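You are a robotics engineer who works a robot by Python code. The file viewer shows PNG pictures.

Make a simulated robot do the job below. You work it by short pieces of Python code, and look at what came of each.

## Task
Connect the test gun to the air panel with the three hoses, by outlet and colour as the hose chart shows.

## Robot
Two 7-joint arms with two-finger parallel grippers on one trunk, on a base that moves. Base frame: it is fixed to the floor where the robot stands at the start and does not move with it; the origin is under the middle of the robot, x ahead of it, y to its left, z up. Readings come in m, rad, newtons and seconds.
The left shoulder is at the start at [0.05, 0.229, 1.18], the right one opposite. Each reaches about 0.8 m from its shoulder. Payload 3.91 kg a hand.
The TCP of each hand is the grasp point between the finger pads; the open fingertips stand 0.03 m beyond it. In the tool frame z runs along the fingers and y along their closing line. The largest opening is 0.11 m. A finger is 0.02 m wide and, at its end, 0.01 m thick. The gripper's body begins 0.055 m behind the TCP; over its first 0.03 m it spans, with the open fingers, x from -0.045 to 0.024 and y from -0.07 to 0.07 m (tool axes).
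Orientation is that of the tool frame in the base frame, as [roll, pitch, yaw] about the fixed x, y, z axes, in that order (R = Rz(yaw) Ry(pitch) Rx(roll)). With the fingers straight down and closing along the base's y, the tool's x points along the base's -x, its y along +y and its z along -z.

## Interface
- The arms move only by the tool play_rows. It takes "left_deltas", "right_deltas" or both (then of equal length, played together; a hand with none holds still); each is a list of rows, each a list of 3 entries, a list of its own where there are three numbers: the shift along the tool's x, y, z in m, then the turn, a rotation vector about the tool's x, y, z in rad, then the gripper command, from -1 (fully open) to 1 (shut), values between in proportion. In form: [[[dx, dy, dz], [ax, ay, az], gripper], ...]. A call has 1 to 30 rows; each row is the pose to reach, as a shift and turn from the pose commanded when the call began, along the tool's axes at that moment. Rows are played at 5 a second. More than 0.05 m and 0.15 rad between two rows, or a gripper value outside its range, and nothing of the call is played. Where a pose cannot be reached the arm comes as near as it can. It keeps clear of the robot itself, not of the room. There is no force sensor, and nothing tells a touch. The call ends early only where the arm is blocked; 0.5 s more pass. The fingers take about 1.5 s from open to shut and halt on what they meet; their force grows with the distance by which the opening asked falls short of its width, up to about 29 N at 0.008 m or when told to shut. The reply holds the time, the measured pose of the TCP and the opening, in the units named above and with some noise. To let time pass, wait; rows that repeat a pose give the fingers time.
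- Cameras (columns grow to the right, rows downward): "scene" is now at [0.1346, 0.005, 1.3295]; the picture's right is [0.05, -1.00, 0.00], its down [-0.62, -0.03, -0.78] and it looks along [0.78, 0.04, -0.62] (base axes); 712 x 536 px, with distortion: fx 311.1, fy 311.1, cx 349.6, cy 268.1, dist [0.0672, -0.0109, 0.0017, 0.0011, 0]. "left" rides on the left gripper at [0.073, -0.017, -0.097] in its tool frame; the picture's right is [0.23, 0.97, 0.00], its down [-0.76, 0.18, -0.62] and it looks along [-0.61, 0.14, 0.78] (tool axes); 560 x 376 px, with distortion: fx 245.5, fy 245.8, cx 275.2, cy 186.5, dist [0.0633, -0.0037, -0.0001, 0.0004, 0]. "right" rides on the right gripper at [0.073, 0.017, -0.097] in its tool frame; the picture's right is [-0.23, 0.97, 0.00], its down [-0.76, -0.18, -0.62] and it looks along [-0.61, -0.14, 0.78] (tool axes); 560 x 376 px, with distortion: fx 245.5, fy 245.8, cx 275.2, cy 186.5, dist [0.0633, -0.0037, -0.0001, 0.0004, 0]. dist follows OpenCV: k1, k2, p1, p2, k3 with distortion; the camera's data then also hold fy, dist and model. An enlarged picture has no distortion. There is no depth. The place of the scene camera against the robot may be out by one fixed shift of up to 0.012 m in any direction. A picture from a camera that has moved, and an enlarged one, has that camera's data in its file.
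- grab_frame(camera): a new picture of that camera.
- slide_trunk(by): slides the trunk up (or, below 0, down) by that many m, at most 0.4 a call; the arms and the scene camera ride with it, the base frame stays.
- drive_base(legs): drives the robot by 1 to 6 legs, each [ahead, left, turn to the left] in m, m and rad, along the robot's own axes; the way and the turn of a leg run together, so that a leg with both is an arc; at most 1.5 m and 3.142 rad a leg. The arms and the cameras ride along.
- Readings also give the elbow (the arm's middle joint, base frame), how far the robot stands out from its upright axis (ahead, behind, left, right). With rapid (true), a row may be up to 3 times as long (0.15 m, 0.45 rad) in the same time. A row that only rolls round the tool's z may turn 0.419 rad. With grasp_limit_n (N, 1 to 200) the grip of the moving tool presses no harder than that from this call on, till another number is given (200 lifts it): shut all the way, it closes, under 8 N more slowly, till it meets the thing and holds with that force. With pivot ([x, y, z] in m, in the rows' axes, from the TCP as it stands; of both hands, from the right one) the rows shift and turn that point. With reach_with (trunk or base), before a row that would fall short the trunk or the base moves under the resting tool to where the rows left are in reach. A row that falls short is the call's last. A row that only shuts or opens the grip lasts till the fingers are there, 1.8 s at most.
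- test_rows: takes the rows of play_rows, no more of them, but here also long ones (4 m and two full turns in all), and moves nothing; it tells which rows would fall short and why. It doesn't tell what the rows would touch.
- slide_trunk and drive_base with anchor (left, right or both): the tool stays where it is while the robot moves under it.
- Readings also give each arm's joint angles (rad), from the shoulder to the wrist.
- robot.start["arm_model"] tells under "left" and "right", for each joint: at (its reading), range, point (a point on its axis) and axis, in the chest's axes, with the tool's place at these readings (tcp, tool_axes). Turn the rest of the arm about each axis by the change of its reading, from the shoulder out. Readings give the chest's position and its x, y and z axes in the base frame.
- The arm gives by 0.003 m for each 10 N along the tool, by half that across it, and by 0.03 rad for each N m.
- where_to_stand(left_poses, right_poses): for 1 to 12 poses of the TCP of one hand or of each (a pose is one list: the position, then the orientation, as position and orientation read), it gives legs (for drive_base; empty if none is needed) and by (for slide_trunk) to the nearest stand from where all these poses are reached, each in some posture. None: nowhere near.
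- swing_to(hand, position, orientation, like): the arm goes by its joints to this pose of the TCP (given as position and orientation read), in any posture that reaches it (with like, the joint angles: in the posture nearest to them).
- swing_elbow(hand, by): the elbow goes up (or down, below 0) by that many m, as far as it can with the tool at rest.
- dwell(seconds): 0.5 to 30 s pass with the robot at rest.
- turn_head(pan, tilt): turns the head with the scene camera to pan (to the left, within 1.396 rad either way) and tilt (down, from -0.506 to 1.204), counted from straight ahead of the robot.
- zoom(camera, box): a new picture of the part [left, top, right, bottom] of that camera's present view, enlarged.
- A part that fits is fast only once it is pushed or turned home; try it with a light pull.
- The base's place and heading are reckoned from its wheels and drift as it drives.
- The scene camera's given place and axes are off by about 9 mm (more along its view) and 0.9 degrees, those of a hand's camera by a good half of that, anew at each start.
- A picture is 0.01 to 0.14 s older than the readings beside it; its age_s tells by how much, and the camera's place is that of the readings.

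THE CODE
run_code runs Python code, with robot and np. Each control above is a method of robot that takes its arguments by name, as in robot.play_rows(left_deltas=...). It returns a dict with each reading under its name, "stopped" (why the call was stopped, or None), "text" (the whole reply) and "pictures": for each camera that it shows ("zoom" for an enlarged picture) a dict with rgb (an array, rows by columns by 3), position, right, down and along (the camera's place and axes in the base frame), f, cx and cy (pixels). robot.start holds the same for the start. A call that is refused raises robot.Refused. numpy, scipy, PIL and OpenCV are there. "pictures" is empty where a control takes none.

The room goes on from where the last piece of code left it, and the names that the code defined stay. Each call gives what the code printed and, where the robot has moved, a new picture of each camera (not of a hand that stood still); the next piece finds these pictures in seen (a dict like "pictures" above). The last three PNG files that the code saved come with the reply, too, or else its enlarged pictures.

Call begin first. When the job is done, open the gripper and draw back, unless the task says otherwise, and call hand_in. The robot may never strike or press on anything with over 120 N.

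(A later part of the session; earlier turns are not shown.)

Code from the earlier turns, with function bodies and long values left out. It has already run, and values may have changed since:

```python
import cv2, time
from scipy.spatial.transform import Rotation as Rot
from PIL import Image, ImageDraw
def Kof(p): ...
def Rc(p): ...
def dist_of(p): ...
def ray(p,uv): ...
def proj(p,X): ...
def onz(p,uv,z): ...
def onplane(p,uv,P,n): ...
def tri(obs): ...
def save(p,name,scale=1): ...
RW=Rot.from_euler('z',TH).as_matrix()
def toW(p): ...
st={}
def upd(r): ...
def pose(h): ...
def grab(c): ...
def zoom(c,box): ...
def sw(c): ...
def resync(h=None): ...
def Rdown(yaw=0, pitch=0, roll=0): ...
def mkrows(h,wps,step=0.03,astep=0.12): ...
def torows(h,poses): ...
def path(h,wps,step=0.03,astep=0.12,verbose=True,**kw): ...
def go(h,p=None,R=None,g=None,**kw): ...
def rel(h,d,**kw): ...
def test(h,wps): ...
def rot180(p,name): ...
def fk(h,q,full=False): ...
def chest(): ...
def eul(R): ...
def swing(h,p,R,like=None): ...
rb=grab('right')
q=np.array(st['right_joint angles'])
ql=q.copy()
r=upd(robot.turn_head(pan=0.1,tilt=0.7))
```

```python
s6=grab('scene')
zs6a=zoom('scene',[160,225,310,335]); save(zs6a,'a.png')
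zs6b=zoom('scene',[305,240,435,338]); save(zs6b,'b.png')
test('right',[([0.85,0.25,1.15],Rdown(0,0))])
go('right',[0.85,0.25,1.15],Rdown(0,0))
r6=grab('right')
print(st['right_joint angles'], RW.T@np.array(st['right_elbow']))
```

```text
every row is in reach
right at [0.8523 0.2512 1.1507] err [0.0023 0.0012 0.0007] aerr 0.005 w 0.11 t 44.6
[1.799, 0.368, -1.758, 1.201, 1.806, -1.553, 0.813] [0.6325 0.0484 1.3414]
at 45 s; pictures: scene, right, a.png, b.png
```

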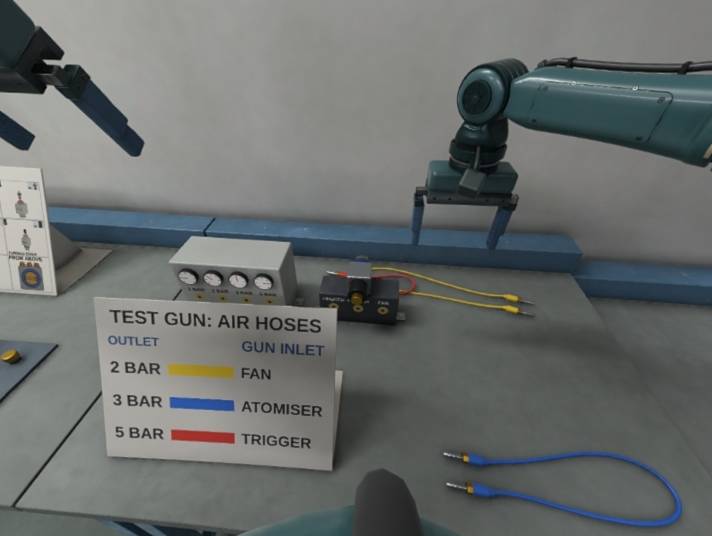

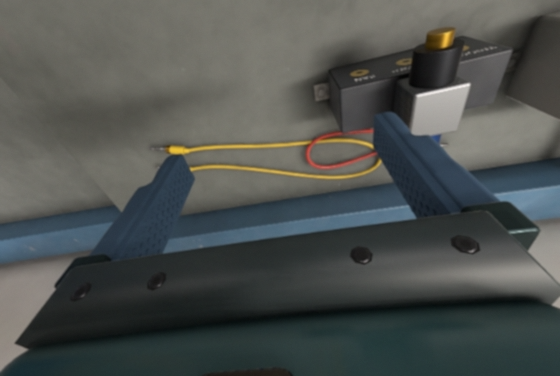

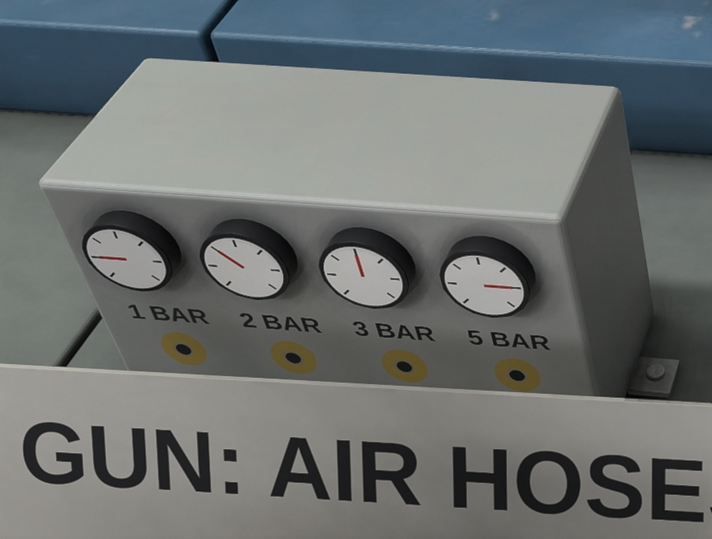

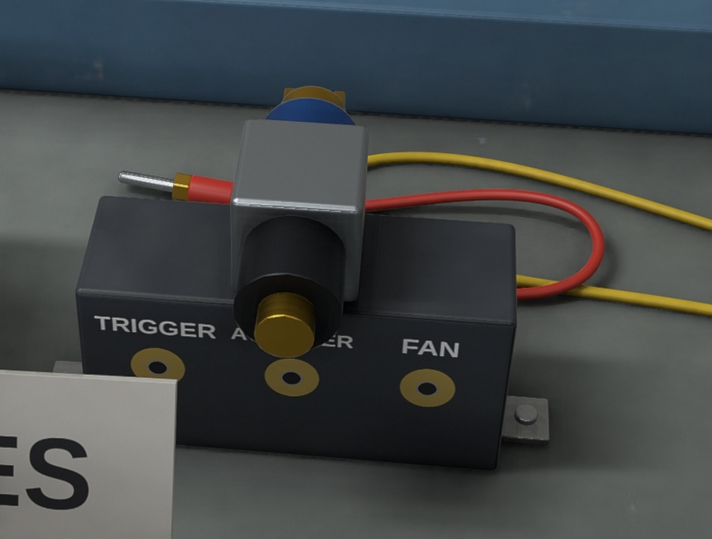

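```python
def Ry(a): return Rot.from_euler('y',a,degrees=True).as_matrix()
def Rx(a): return Rot.from_euler('x',a,degrees=True).as_matrix()
def Rz(a): return Rot.from_euler('z',a,degrees=True).as_matrix()
zr6=zoom('right',[280,10,540,190])
wp=[([0.97,0.29,1.10],Ry(-25)@Rdown(90,-10))]
t=test('right',wp)
if 'every row' in t['text']:
    path('right',wp)
r7=grab('right'); print(st['right_joint angles'], RW.T@np.array(st['right_elbow']))
```

```text
every row is in reach
right at [0.9687 0.2903 1.1001] err [-0.0013  0.0003  0.0001] aerr 0.007 w 0.11 t 47.9
[1.688, 0.038, -1.899, 0.782, 1.442, -1.237, -0.723] [0.6503 0.147  1.3048]
at 48 s; pictures: scene, right, 046_zoom.png
```

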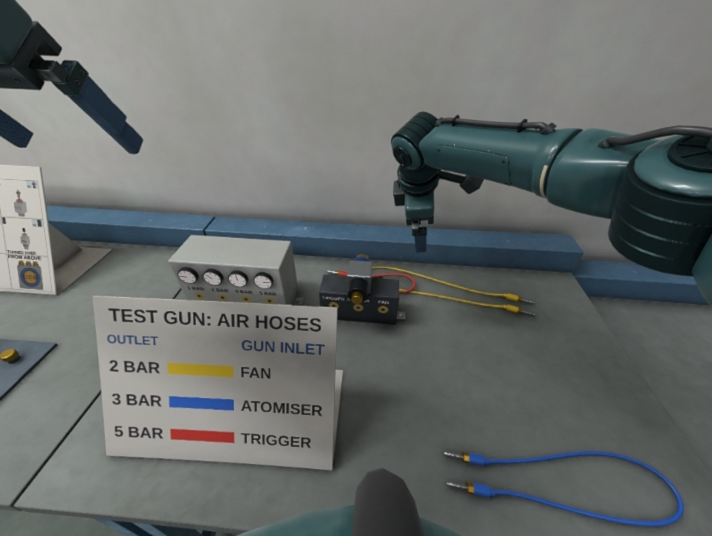

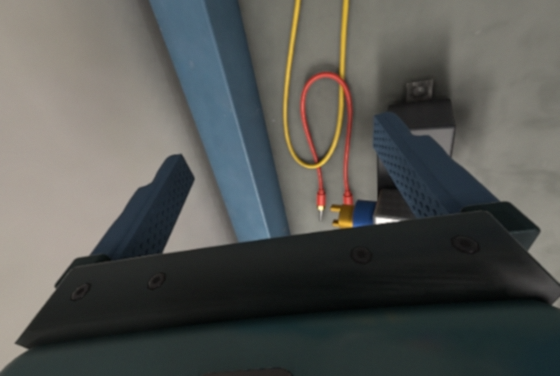

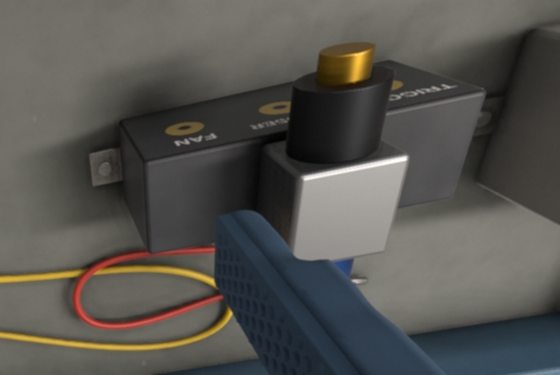

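```python
zr7=zoom('right',[240,55,420,235]); save(zr7,'a.png',1.5)
go('right',[0.97,0.36,1.09],Ry(-28)@Rdown(90,-15))
r8=grab('right')
zr8=zoom('right',[220,10,420,210]); save(zr8,'b.png',1.5)
```

```text
right at [0.9703 0.3623 1.0919] err [0.0003 0.0023 0.0019] aerr 0.006 w 0.11 t 48.9
at 49 s; pictures: scene, right, a.png, b.png
```

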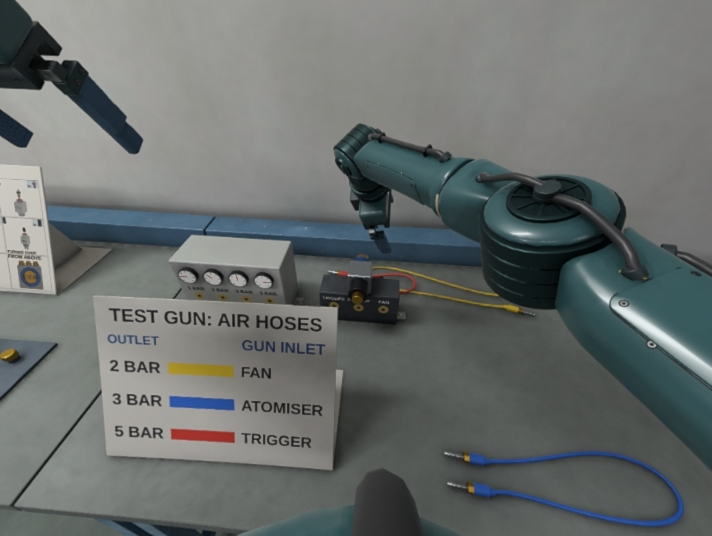

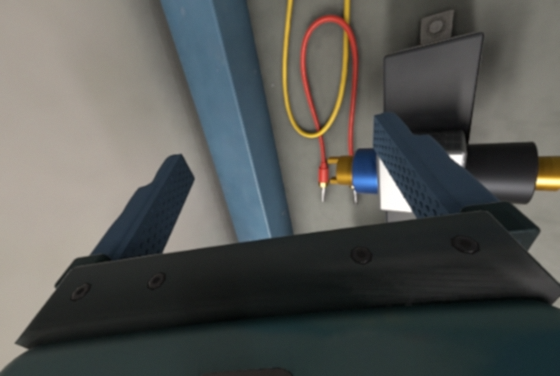

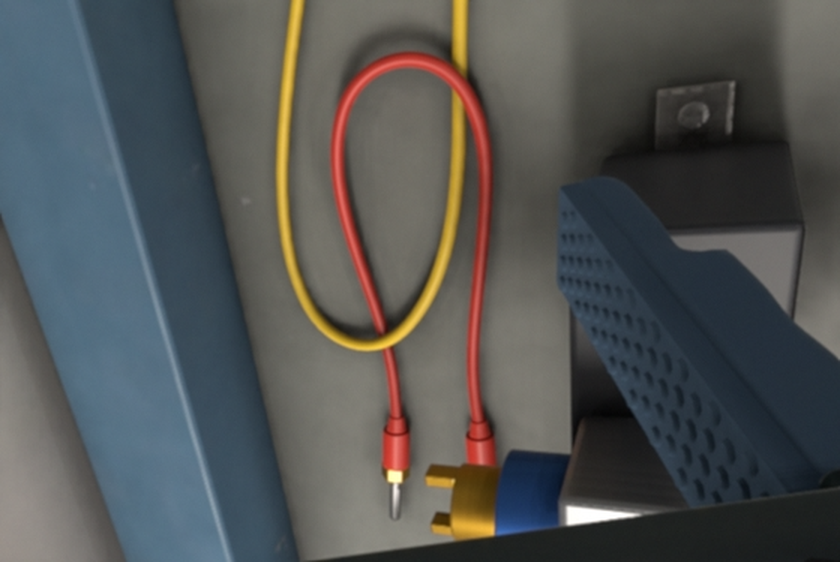

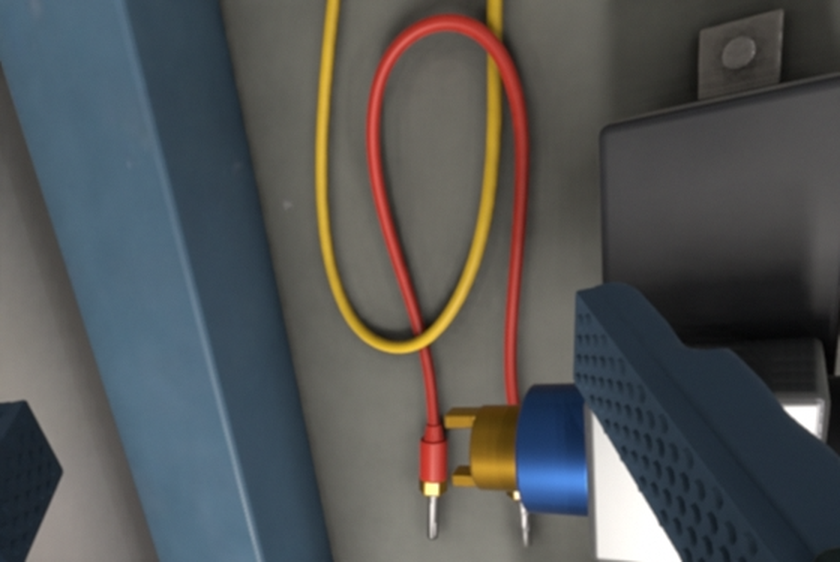

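```python
path('right',[([0.88,0.25,1.14],Ry(-20)@Rdown(60,-10)),([0.76,0.27,1.08],Rdown(15,0))])
P=[];A=[]
t0=time.time()
for i in range(6):
    rr=robot.grab_frame(camera='right'); p=toW(rr['pictures']['right']); P.append(p['position']); A.append(p['along'])
print(np.array(P),np.array(A),time.time()-t0); print(rr.keys()); print(rr['text'])
P=[]
for i in range(5):
    rr=upd(robot.dwell(seconds=0.5)); P.append(np.r_[pose('right')[0],pose('right')[1][:,2],st['chest position']]); p=grab('right'); print(p['position'],p['along'])
print(np.array(P))
```

```text
right at [0.7608 0.2698 1.081 ] err [ 0.0008 -0.0002  0.001 ] aerr 0.003 w 0.11 t 51.8
[[0.6866 0.2685 1.1783]
 [0.6866 0.2685 1.1783]
 [0.6866 0.2685 1.1783]
 [0.6866 0.2685 1.1783]
 [0.6866 0.2685 1.1783]
 [0.6866 0.2685 1.1783]] [[ 0.6256  0.0197 -0.7798]
 [ 0.6256  0.0197 -0.7798]
 [ 0.6256  0.0197 -0.7798]
 [ 0.6256  0.0197 -0.7798]
 [ 0.6256  0.0197 -0.7798]
 [ 0.6256  0.0197 -0.7798]] 5.984786033630371
dict_keys(['stopped', 'text', 'taken', 'pictures'])
taken
[0.6857 0.2689 1.1773] [ 0.6242  0.0225 -0.781 ]
[0.6862 0.2689 1.1773] [ 0.6242  0.0227 -0.781 ]
[0.6861 0.269  1.1773] [ 0.6242  0.0229 -0.781 ]
[0.6861 0.269  1.1773] [ 0.6242  0.0229 -0.7809]
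[0.6861 0.269  1.1773] [ 0.6242  0.0229 -0.7809]
[[ 0.761   0.27    1.0811  0.0021 -0.     -1.      0.3717  0.2888  1.2795]
 [ 0.7614  0.2701  1.081   0.0021 -0.     -1.      0.3718  0.2888  1.2795]
 [ 0.7613  0.2702  1.081   0.0021 -0.     -1.      0.3718  0.2888  1.2795]
 [ 0.7613  0.2702  1.081   0.0021 -0.     -1.      0.3718  0.2888  1.2795]
 [ 0.7613  0.2702  1.081   0.0021 -0.     -1.      0.3718  0.2888  1.2795]]
at 54 s; pictures: scene, right
```

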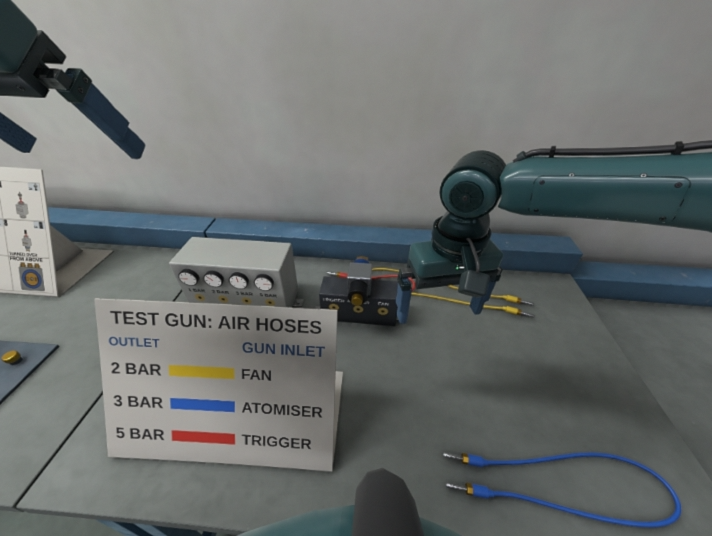

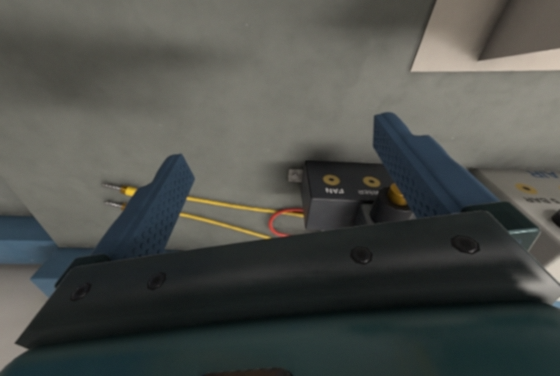

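```python
def rings(p,dbg=None):
    im=np.array(p['rgb'],np.uint8); f=cv2.GaussianBlur(im,(0,0),1.0).astype(float)
    y=(f[...,0]+f[...,1])/2-f[...,2]; yn=y/(f.sum(2)/3+10)
    m=((yn>0.38)&(y>18)).astype(np.uint8)
    cs,hi=cv2.findContours(m,cv2.RETR_CCOMP,cv2.CHAIN_APPROX_NONE); out=[]
    if hi is None: return out
    for i,c in enumerate(cs):
        if hi[0][i][3]!=-1 or hi[0][i][2]==-1 or len(c)<30: continue
        e=cv2.fitEllipse(c); ar=cv2.contourArea(c); ea=np.pi*e[1][0]*e[1][1]/4
        if not 0.93<ar/ea<1.05: continue
        # dark centre
        mm=np.zeros(m.shape,np.uint8); cv2.ellipse(mm,(e[0],(e[1][0]*.6,e[1][1]*.6),e[2]),1,-1)
        g=f[...,0]; v=g[mm>0]; lo,hi_=np.percentile(v,3),np.percentile(v,80)
        w=np.clip(((lo+hi_)/2-g)/(hi_-lo+1e-6)*4+0.5,0,1)*mm
        if hi_-lo<15: continue
        yy,xx=np.mgrid[:m.shape[0],:m.shape[1]]
        cc=np.array([(w*xx).sum(),(w*yy).sum()])/w.sum()
        out.append(dict(c=cc,e=e,hole=w.sum(),area=ar))
    return out
for z in (zs6a,zs6b):
    for o in rings(z): print(o['c'],o['e'],np.sqrt(o['hole']/o['area']),onplane(z,o['c'],[0.88,0,0],[1,0,0]))
```

```text
[516.6046 375.108 ] ((516.9810180664062, 374.4537658691406), (28.252729415893555, 45.43778991699219), 109.89324188232422) 0.35535289392969677 [0.88   0.6006 0.9302]
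[403.936  366.2713] ((404.3990783691406, 365.6007080078125), (27.48907470703125, 45.48419189453125), 111.82546997070312) 0.3517594261435169 [0.88   0.6528 0.9306]
[292.7944 357.5816] ((293.2775573730469, 356.949951171875), (26.365589141845703, 45.76051712036133), 113.43546295166016) 0.3568010805061187 [0.88   0.7049 0.9309]
[183.0933 348.9374] ((183.37603759765625, 348.2689208984375), (25.25048065185547, 45.8953742980957), 115.1530532836914) 0.3610536872175008 [0.88   0.7569 0.9313]
[426.7194 388.3965] ((427.0811767578125, 387.4855041503906), (36.53325653076172, 53.744407653808594), 93.79217529296875) 0.34276062857112166 [0.88   0.3543 0.9284]
at 54 s; pictures: none, as the robot has not moved
```

```python
wp=[([0.76,0.22,1.2],Rdown(45,0)),([0.82,0.30,1.25],Rdown(80,0))]
t=test('right',wp)
path('right',wp)
upd(robot.turn_head(pan=-0.1,tilt=0.2)); upd(robot.dwell(seconds=1))
s=grab('scene'); p,R=pose('right')
uv=proj(s,p+R@np.array([0,0,-0.1])); print(uv, s['position'])
z=zoom('scene',[uv[0]-110,uv[1]-140,uv[0]+110,uv[1]+120])
im=Image.fromarray(z['rgb']).resize((z['rgb'].shape[1]*2,z['rgb'].shape[0]*2),Image.LANCZOS); d=ImageDraw.Draw(im)
for x in np.arange(-0.08,0.121,0.02):
    a=proj(z,[p+R@np.array([x,0,-0.26]),p+R@np.array([x,0,0.04])])*2; d.line([tuple(a[0]),tuple(a[1])],fill=(255,255,0) if abs(x)<1e-6 else (255,0,0)); d.text(tuple(a[1]),'%d'%round(x*1000))
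for zz in np.arange(-0.26,0.041,0.02):
    a=proj(z,[p+R@np.array([-0.08,0,zz]),p+R@np.array([0.12,0,zz])])*2; d.line([tuple(a[0]),tuple(a[1])],fill=(255,255,0) if abs(zz)<1e-6 else (255,0,0)); d.text(tuple(a[1]),'%d'%round(zz*1000))
im.save('a.png')
```

```text
every row is in reach
right at [0.8192 0.3013 1.2513] err [-0.0008  0.0013  0.0013] aerr 0.005 w 0.11 t 57.0
[364.6231 306.517 ] [0.4377 0.3579 1.4798]
at 59 s; pictures: scene, right, a.png
```

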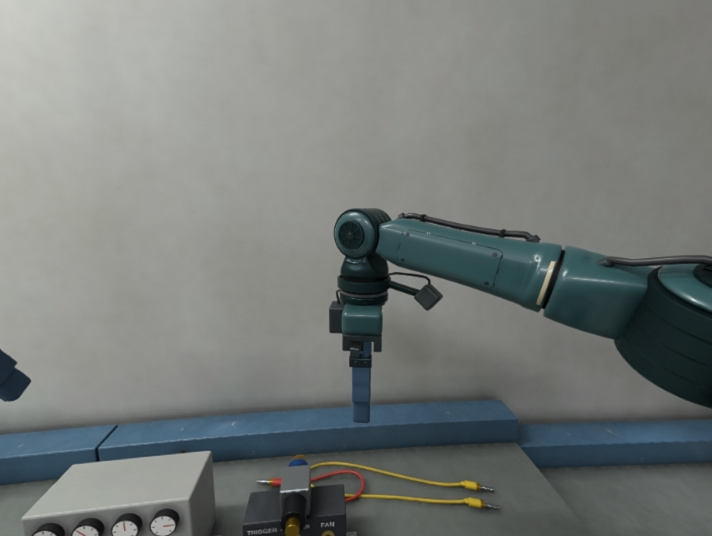

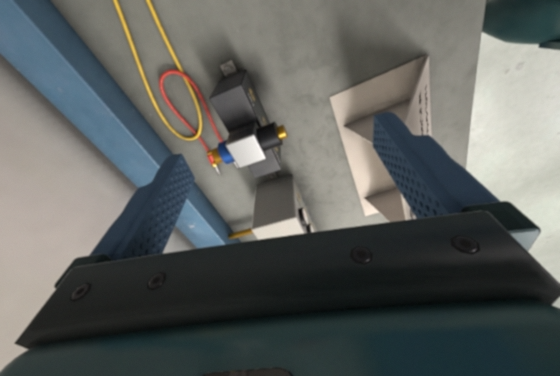

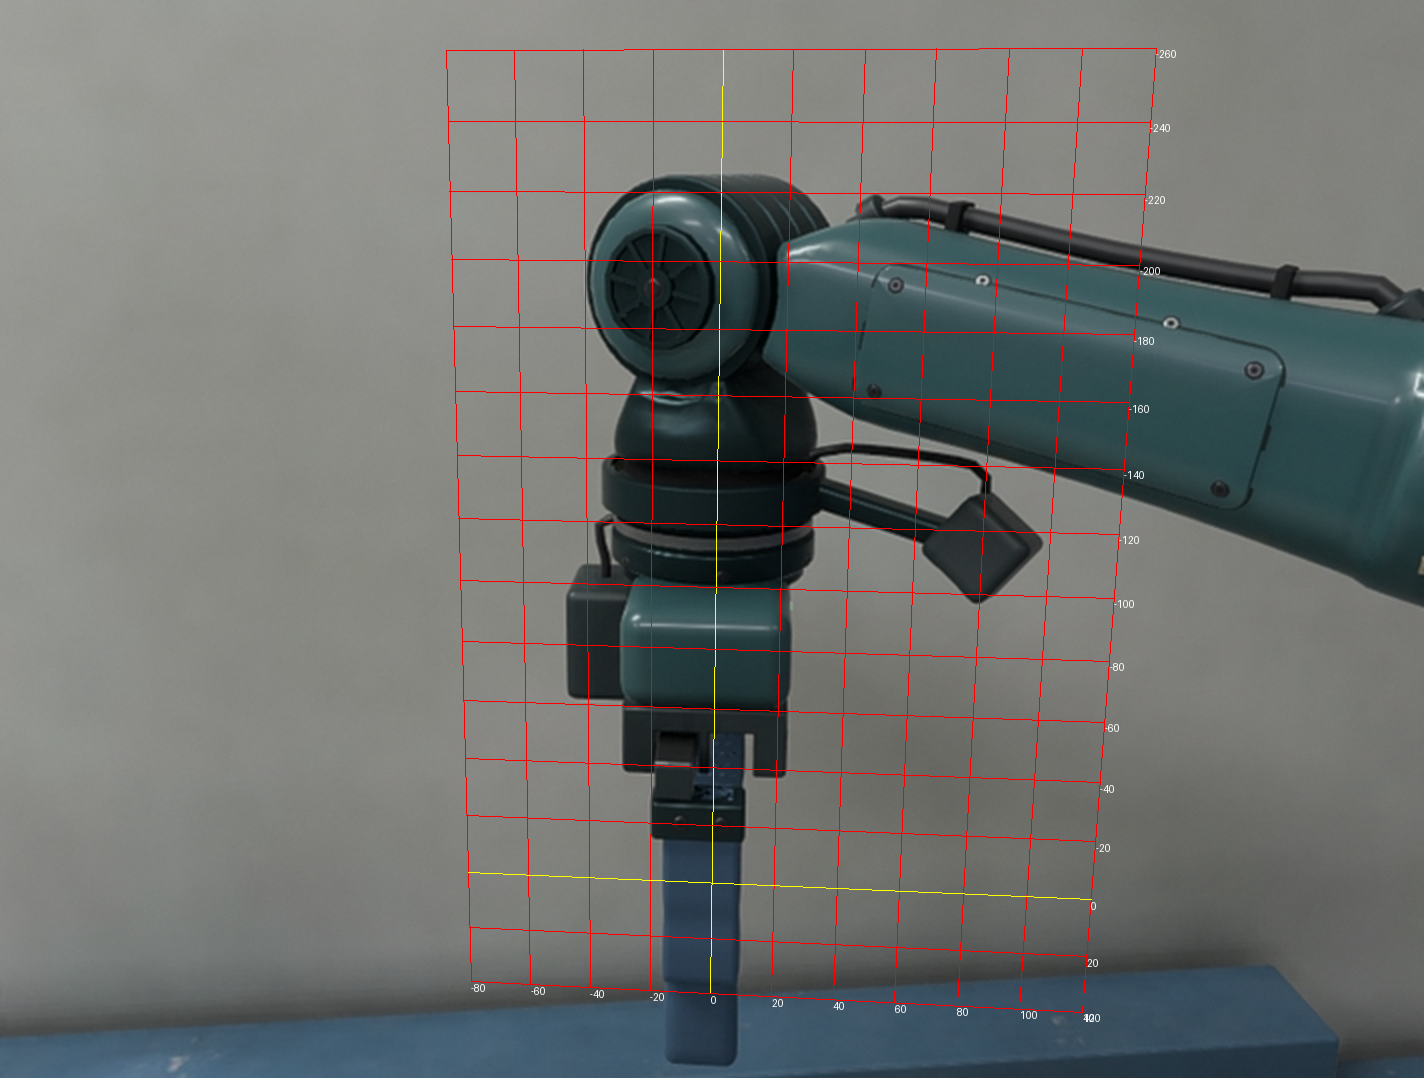

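```python
def boxpts(lo,hi,n=0.008):
    ax=[np.linspace(l,h,max(2,int((h-l)/n)+1)) for l,h in zip(lo,hi)]
    G=np.stack(np.meshgrid(*ax,indexing='ij'),-1).reshape(-1,3)
    on=np.any(np.isclose(G,lo)|np.isclose(G,hi),axis=1); return G[on]
def sph(c,r,n=150):
    i=np.arange(n)+.5; ph=np.arccos(1-2*i/n); t=np.pi*(1+5**.5)*i
    return np.array(c)+r*np.c_[np.cos(t)*np.sin(ph),np.sin(t)*np.sin(ph),np.cos(ph)]
def cyl(r,z0,z1):
    t=np.linspace(0,2*np.pi,24,endpoint=False); return np.vstack([np.c_[r*np.cos(t),r*np.sin(t),np.full(24,z)] for z in np.arange(z0,z1+1e-6,0.01)])
def handparts(h,w):
    sg=1 if h=='right' else -1; a=w/2
    return dict(finger=np.vstack([boxpts([-.01,a,0.008],[.01,a+.01,.03],.005),boxpts([-.01,-a-.01,0.008],[.01,-a,.03],.005),boxpts([-.011,a,-.055],[.011,a+.017,.008]),boxpts([-.011,-a-.017,-.055],[.011,-a,.008])]),
      body=boxpts([-.024,-.07,-.11],[.024,.07,-.055]), box=boxpts([-.045,-.035,-.11],[-.024,.035,-.068]),
      cam=sph([.083,sg*.019,-.11],.021), wrist=np.vstack([cyl(.034,-.17,-.11),sph([0,0,-.19],.045)]))
OB=dict(table=([0.5,-1,0.8],[1.2,1.5,0.875]),panel=([0.88,0.565,0.875],[0.99,0.795,1.025]),gauge=([0.866,0.58,0.965],[0.88,0.78,1.012]),
  gun=([0.88,0.325,0.875],[0.93,0.485,0.965]),head=([0.835,0.38,0.96],[1.0,0.43,1.015]),rail=([1.06,-1,0.875],[1.15,1.5,0.93]),wall=([1.13,-1,0],[1.3,1.5,2]),foot=([0.59,0.425,0.875],[0.76,0.79,0.88]))
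CH=dict(b=np.array([0.593,0.875]),t=np.array([0.722,1.096]),y=(0.428,0.79))
def dbox(P,lo,hi):
    q=np.maximum(np.array(lo)-P,P-np.array(hi)); return np.linalg.norm(np.maximum(q,0),axis=1)+np.minimum(q.max(1),0)
def dchart(P):
    a,b=CH['b'],CH['t']; xz=P[:,[0,2]]; t=np.clip((xz-a)@(b-a)/np.dot(b-a,b-a),0,1)
    d=np.linalg.norm(xz-a-np.outer(t,b-a),axis=1); dy=np.maximum(np.maximum(CH['y'][0]-P[:,1],P[:,1]-CH['y'][1]),0); return np.hypot(d,dy)-0.003
def clear(h,p,R,w=0.11,top=3,skip=()):
    out=[]
    for n,Q in handparts(h,w).items():
        P=Q@R.T+p
        for o,(lo,hi) in OB.items():
            if (n,o) not in skip: out.append((round(float(dbox(P,lo,hi).min()),4),n,o))
        out.append((round(float(dchart(P).min()),4),n,'chart'))
    return sorted(out)[:top]
def clearpath(h,wps,w=0.11,skip=()):
    res=[(clear(h,p,R,w,1,skip)[0],i) for i,(p,R,g) in enumerate(mkrows(h,wps,0.012,0.06))]
    return min(res)
SO={'B1':[0.88,0.757,0.93],'B2':[0.88,0.705,0.93],'B3':[0.88,0.653,0.93],'B5':[0.88,0.601,0.93],'TRG':[0.88,0.455,0.928],'ATO':[0.88,0.405,0.928],'FAN':[0.88,0.354,0.928]}
SO={k:np.array(v) for k,v in SO.items()}
obs=[]
def sockets(c,names=None,keep=True,show=False):
    p=grab(c); H,W=p['rgb'].shape[:2]; res={}
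    for grp in (['B1','B2'],['B3','B5'],['TRG','ATO','FAN']):
        g=[k for k in grp if (names is None or k in names) and np.dot(SO[k]-p['position'],p['along'])>0.03]
        g=[k for k in g if 10<proj(p,SO[k])[0]<W-10 and 10<proj(p,SO[k])[1]<H-10]
        if not g: continue
        uv=np.atleast_2d(proj(p,[SO[k] for k in g])); cc=(uv.min(0)+uv.max(0))/2
        hw=max((uv.max(0)-uv.min(0))[0]/2+30,((uv.max(0)-uv.min(0))[1]/2+25)*W/H,55); hh=hw*H/W
        box=[max(0,cc[0]-hw),max(0,cc[1]-hh),min(W,cc[0]+hw),min(H,cc[1]+hh)]
        z=zoom(c,box)
        for o in rings(z):
            ds={k:np.linalg.norm(np.cross(SO[k]-ray(z,o['c'])[0],ray(z,o['c'])[1])) for k in g}
            k=min(ds,key=ds.get)
            if ds[k]<0.016 and 0.2<np.sqrt(o['hole']/o['area'])<0.5:
                zz={kk:v for kk,v in z.items() if kk!='rgb'}; res[k]=(zz,o['c'],o['e'])
                if keep: obs.append((c,k,zz,o['c'],len(views)))
    if keep: views.append((c,p))
    print(c,'found',list(res)); return res
views=[]
V=[([0.78,0.26,1.10],Rdown(50,0)),([0.80,0.29,1.02],Rdown(55,20)),([0.77,0.30,0.98],Rdown(20,20)),([0.76,0.32,1.02],Rdown(-5,5)),([0.74,0.28,1.0],Rx(25)@Rdown(0,25))]
print(clearpath('right',V))
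for v in V: print(clear('right',np.array(v[0]),v[1]))
test('right',V)
```

```text
((0.0351, 'body', 'chart'), 41)
[(0.1108, 'finger', 'chart'), (0.1187, 'body', 'chart'), (0.1311, 'finger', 'head')]
[(0.0634, 'finger', 'gun'), (0.0808, 'finger', 'head'), (0.0958, 'body', 'chart')]
[(0.0652, 'body', 'chart'), (0.069, 'finger', 'head'), (0.0734, 'finger', 'table')]
[(0.0351, 'body', 'chart'), (0.047, 'finger', 'chart'), (0.0568, 'finger', 'head')]
[(0.0691, 'finger', 'table'), (0.0797, 'finger', 'head'), (0.0881, 'finger', 'chart')]
every row is in reach
at 59 s; pictures: scene
```

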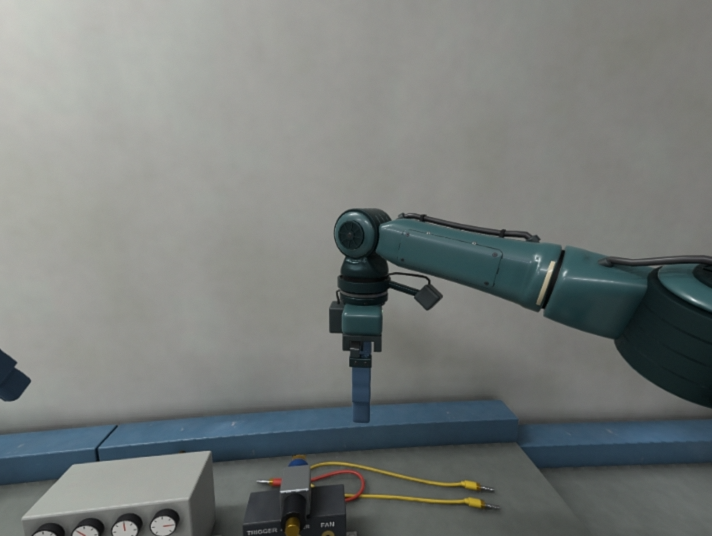

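```python
upd(robot.turn_head(pan=0.1,tilt=0.7))
def settle(t=1.0): upd(robot.dwell(seconds=t))
def mosaic(ims,name,cols=3):
    ims=[np.array(i['rgb'] if isinstance(i,dict) else i,np.uint8) for i in ims]
    H=max(i.shape[0] for i in ims);W=max(i.shape[1] for i in ims); rows=(len(ims)+cols-1)//cols
    M=np.zeros((H*rows,W*min(cols,len(ims)),3),np.uint8)
    for k,i in enumerate(ims): M[k//cols*H:k//cols*H+i.shape[0],k%cols*W:k%cols*W+i.shape[1]]=i
    Image.fromarray(M).save(name)
for v in V:
    go('right',*v); settle(); sockets('right')
mosaic([v[1] for v in views],'a.png')
```

```text
right at [0.7814 0.2599 1.0999] err [ 0.0014 -0.0001 -0.0001] aerr 0.000 w 0.11 t 62.3
right found ['ATO', 'FAN']
right at [0.7992 0.2899 1.0211] err [-0.0008 -0.0001  0.0011] aerr 0.005 w 0.11 t 64.3
right found ['B5', 'TRG', 'ATO', 'FAN']
right at [0.7714 0.3019 0.9801] err [0.0014 0.0019 0.0001] aerr 0.006 w 0.11 t 66.9
right found ['B5', 'ATO', 'FAN']
right at [0.7607 0.3203 1.0201] err [0.0007 0.0003 0.0001] aerr 0.004 w 0.11 t 69.3
right found ['FAN']
right at [0.7405 0.2812 1.0005] err [0.0005 0.0012 0.0005] aerr 0.005 w 0.11 t 71.6
right found ['B5', 'B3', 'FAN', 'ATO', 'TRG']
at 73 s; pictures: scene, right, a.png
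```

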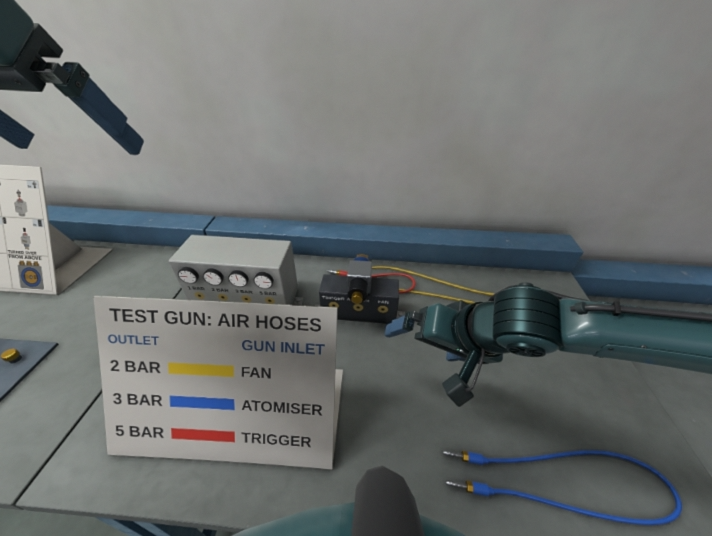

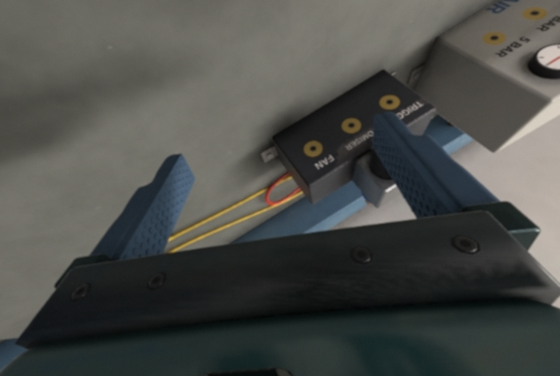

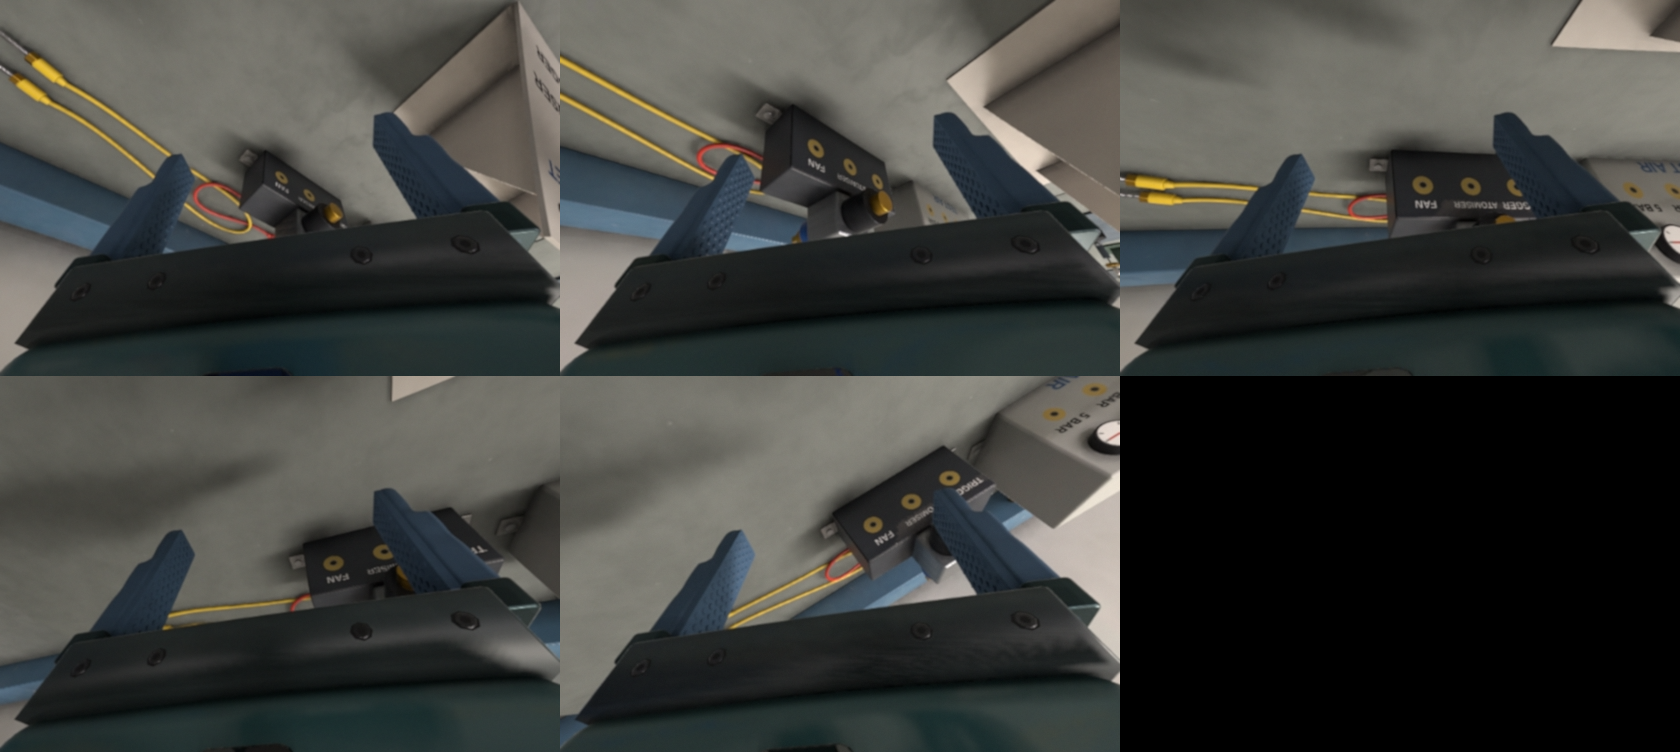

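```python
V=[([0.80,0.30,0.97],Rdown(40,45)),([0.82,0.30,1.02],Rx(20)@Rdown(60,20)),([0.78,0.27,1.12],Rx(30)@Rdown(20,15)),([0.83,0.33,1.15],Rdown(10,15)),([0.83,0.40,1.17],Rdown(-25,10))]
print(clearpath('right',V)); t=test('right',V)
for v in V: print(clear('right',np.array(v[0]),v[1]))
if 'every row' in t['text'] and clearpath('right',V)[0][0]>0.02:
    for v in V:
        go('right',*v); settle(); sockets('right')
    mosaic([v[1] for v in views[5:]],'a.png')
```

```text
((0.0377, 'finger', 'gun'), 19)
every row is in reach
[(0.0527, 'finger', 'head'), (0.0541, 'finger', 'gun'), (0.0667, 'finger', 'table')]
[(0.0386, 'finger', 'gun'), (0.0606, 'finger', 'head'), (0.1039, 'finger', 'chart')]
[(0.0968, 'finger', 'chart'), (0.1335, 'finger', 'head'), (0.1507, 'finger', 'gun')]
[(0.0984, 'finger', 'chart'), (0.1047, 'finger', 'head'), (0.1192, 'body', 'chart')]
[(0.1156, 'finger', 'chart'), (0.1256, 'finger', 'head'), (0.1427, 'body', 'chart')]
right at [0.7999 0.3006 0.9703] err [-0.0001  0.0006  0.0003] aerr 0.005 w 0.11 t 74.4
right found ['B1', 'TRG']
right at [0.8195 0.3003 1.0215] err [-0.0005  0.0003  0.0015] aerr 0.002 w 0.11 t 76.8
right found ['TRG', 'ATO', 'FAN']
right at [0.7786 0.272  1.1197] err [-0.0014  0.002  -0.0003] aerr 0.003 w 0.11 t 79.4
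right found ['B2', 'B1', 'B5', 'B3', 'FAN', 'ATO', 'TRG']
right at [0.8277 0.3329 1.1502] err [-0.0023  0.0029  0.0002] aerr 0.002 w 0.11 t 81.8
right found ['B5', 'FAN', 'TRG']
right at [0.8301 0.4024 1.1704] err [0.0001 0.0024 0.0004] aerr 0.002 w 0.11 t 84.5
right found ['FAN', 'TRG']
at 85 s; pictures: scene, right, a.png
```

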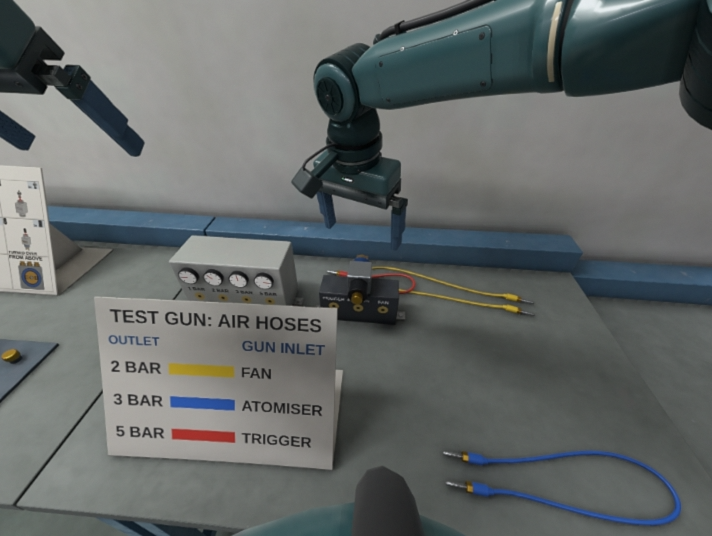

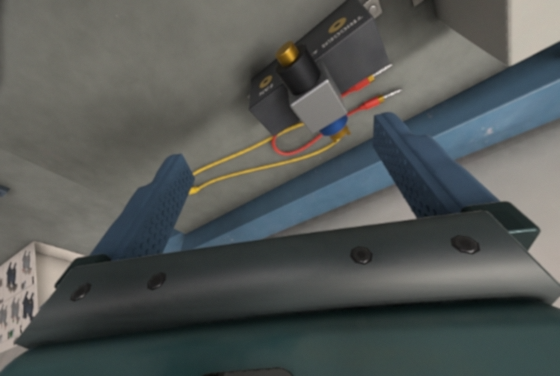

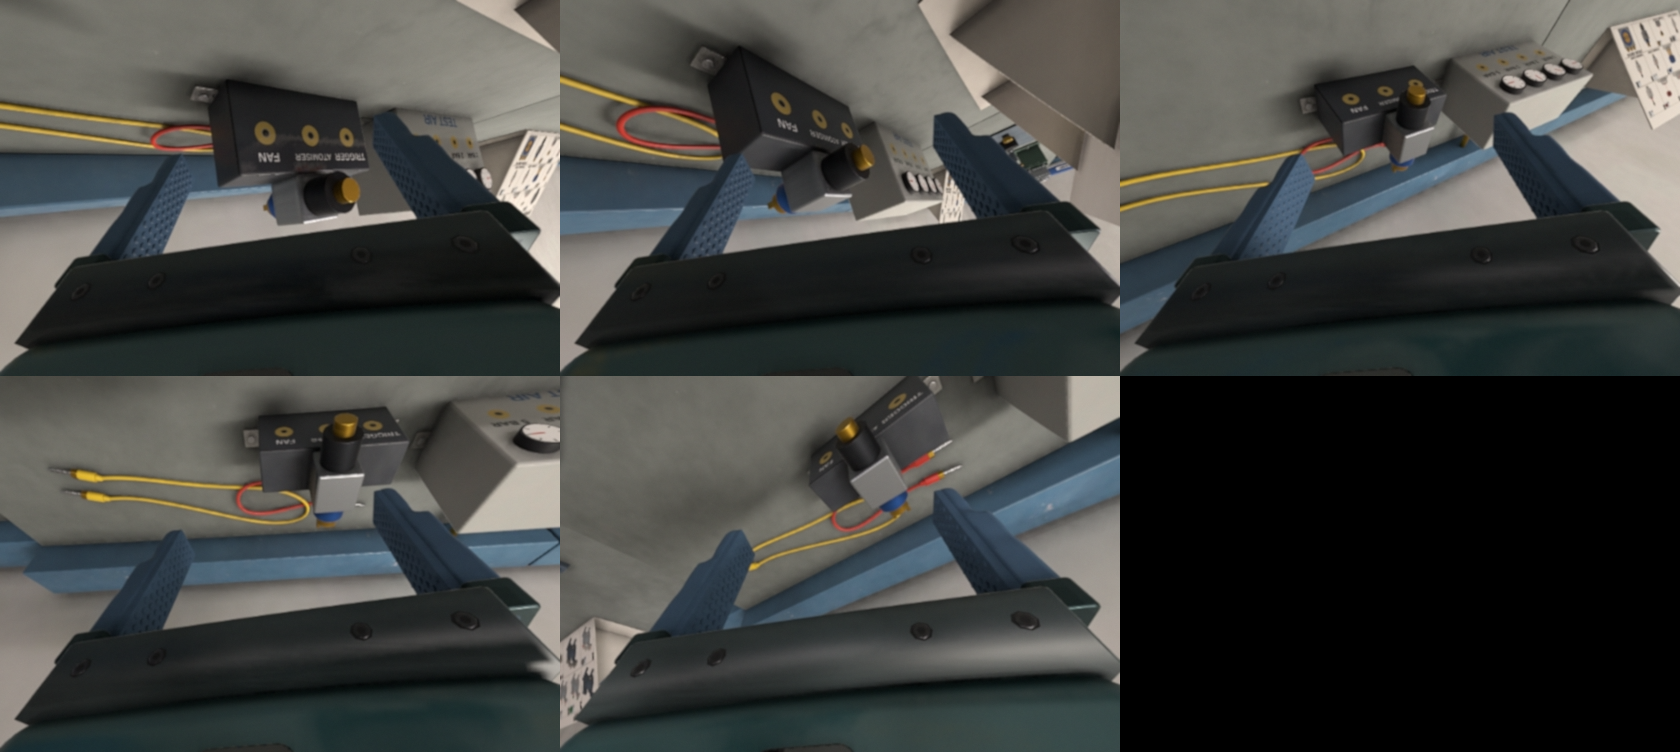

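```python
go('right',[0.72,-0.02,1.15],Rdown(0,10))
V=[([0.80,0.68,1.18],Rdown(0,10)),([0.84,0.70,1.10],Rdown(15,10)),([0.84,0.62,1.11],Rdown(45,10)),([0.84,0.66,1.13],Rdown(-45,15)),([0.82,0.56,1.12],Rx(-20)@Rdown(-30,10)),([0.83,0.45,1.12],Rdown(0,10)),([0.82,0.40,1.12],Rdown(50,15)),([0.80,0.55,1.17],Rx(20)@Rdown(-10,10))]
print(clearpath('left',V)); t=test('left',V)
for v in V: print(clear('left',np.array(v[0]),v[1]))
n0=len(views)
if 'every row' in t['text'] and clearpath('left',V)[0][0]>0.02:
    for v in V:
        go('left',*v); settle(); sockets('left'); print(RW.T@np.array(st['left_elbow']))
    mosaic([v[1] for v in views[n0:]],'a.png')
```

```text
right at [ 0.72   -0.0205  1.1519] err [-0.     -0.0005  0.0019] aerr 0.003 w 0.11 t 88.9
((0.0367, 'finger', 'chart'), 93)
every row is in reach
[(0.0873, 'finger', 'chart'), (0.1383, 'body', 'chart'), (0.1428, 'finger', 'panel')]
[(0.048, 'finger', 'panel'), (0.0583, 'finger', 'gauge'), (0.0774, 'cam', 'chart')]
[(0.0537, 'finger', 'panel'), (0.0576, 'finger', 'chart'), (0.0668, 'finger', 'gauge')]
[(0.0624, 'finger', 'chart'), (0.0734, 'finger', 'panel'), (0.0864, 'finger', 'gauge')]
[(0.0539, 'finger', 'panel'), (0.0599, 'finger', 'chart'), (0.0611, 'finger', 'gauge')]
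[(0.0743, 'finger', 'head'), (0.0908, 'finger', 'panel'), (0.0942, 'cam', 'chart')]
[(0.0367, 'finger', 'chart'), (0.0717, 'body', 'chart'), (0.0753, 'finger', 'head')]
[(0.0633, 'finger', 'chart'), (0.1018, 'body', 'chart'), (0.1293, 'finger', 'head')]
left at [0.8003 0.6805 1.1784] err [ 0.0003  0.0005 -0.0016] aerr 0.005 w 0.1101 t 91.2
left found ['B1', 'B2', 'B3', 'B5', 'TRG', 'ATO']
[0.5294 0.8447 1.297 ]
left at [0.8394 0.6998 1.0981] err [-0.0006 -0.0002 -0.0019] aerr 0.003 w 0.1101 t 93.5
left found ['B1', 'B2', 'B3', 'B5']
[0.545  0.8324 1.2662]
left at [0.8394 0.6181 1.1085] err [-0.0006 -0.0019 -0.0015] aerr 0.005 w 0.1101 t 96.0
left found ['B1', 'B2', 'B3', 'B5']
[0.5853 0.7867 1.2739]
left at [0.8399 0.6615 1.1302] err [-0.0001  0.0015  0.0002] aerr 0.002 w 0.1101 t 100.6
left found ['B2', 'B5', 'B3', 'TRG']
[0.5425 0.8351 1.2701]
left at [0.8202 0.5595 1.1223] err [ 0.0002 -0.0005  0.0023] aerr 0.004 w 0.1101 t 103.0
left found ['B5', 'B3', 'ATO', 'TRG']
[0.5549 0.8239 1.2558]
left at [0.8288 0.4489 1.1192] err [-0.0012 -0.0011 -0.0008] aerr 0.003 w 0.1101 t 105.6
left found ['B1', 'B2', 'B3', 'B5', 'TRG', 'FAN']
[0.6383 0.7034 1.2911]
left at [0.819  0.4001 1.1192] err [-0.001   0.0001 -0.0008] aerr 0.003 w 0.1101 t 108.6
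left found ['B5']
[0.6486 0.6301 1.2962]
left at [0.7995 0.5518 1.171 ] err [-0.0005  0.0018  0.001 ] aerr 0.002 w 0.1101 t 111.9
left found ['B2', 'B1', 'B5', 'B3', 'FAN', 'TRG']
[0.6095 0.7489 1.3272]
at 113 s; pictures: scene, right, left, a.png
```

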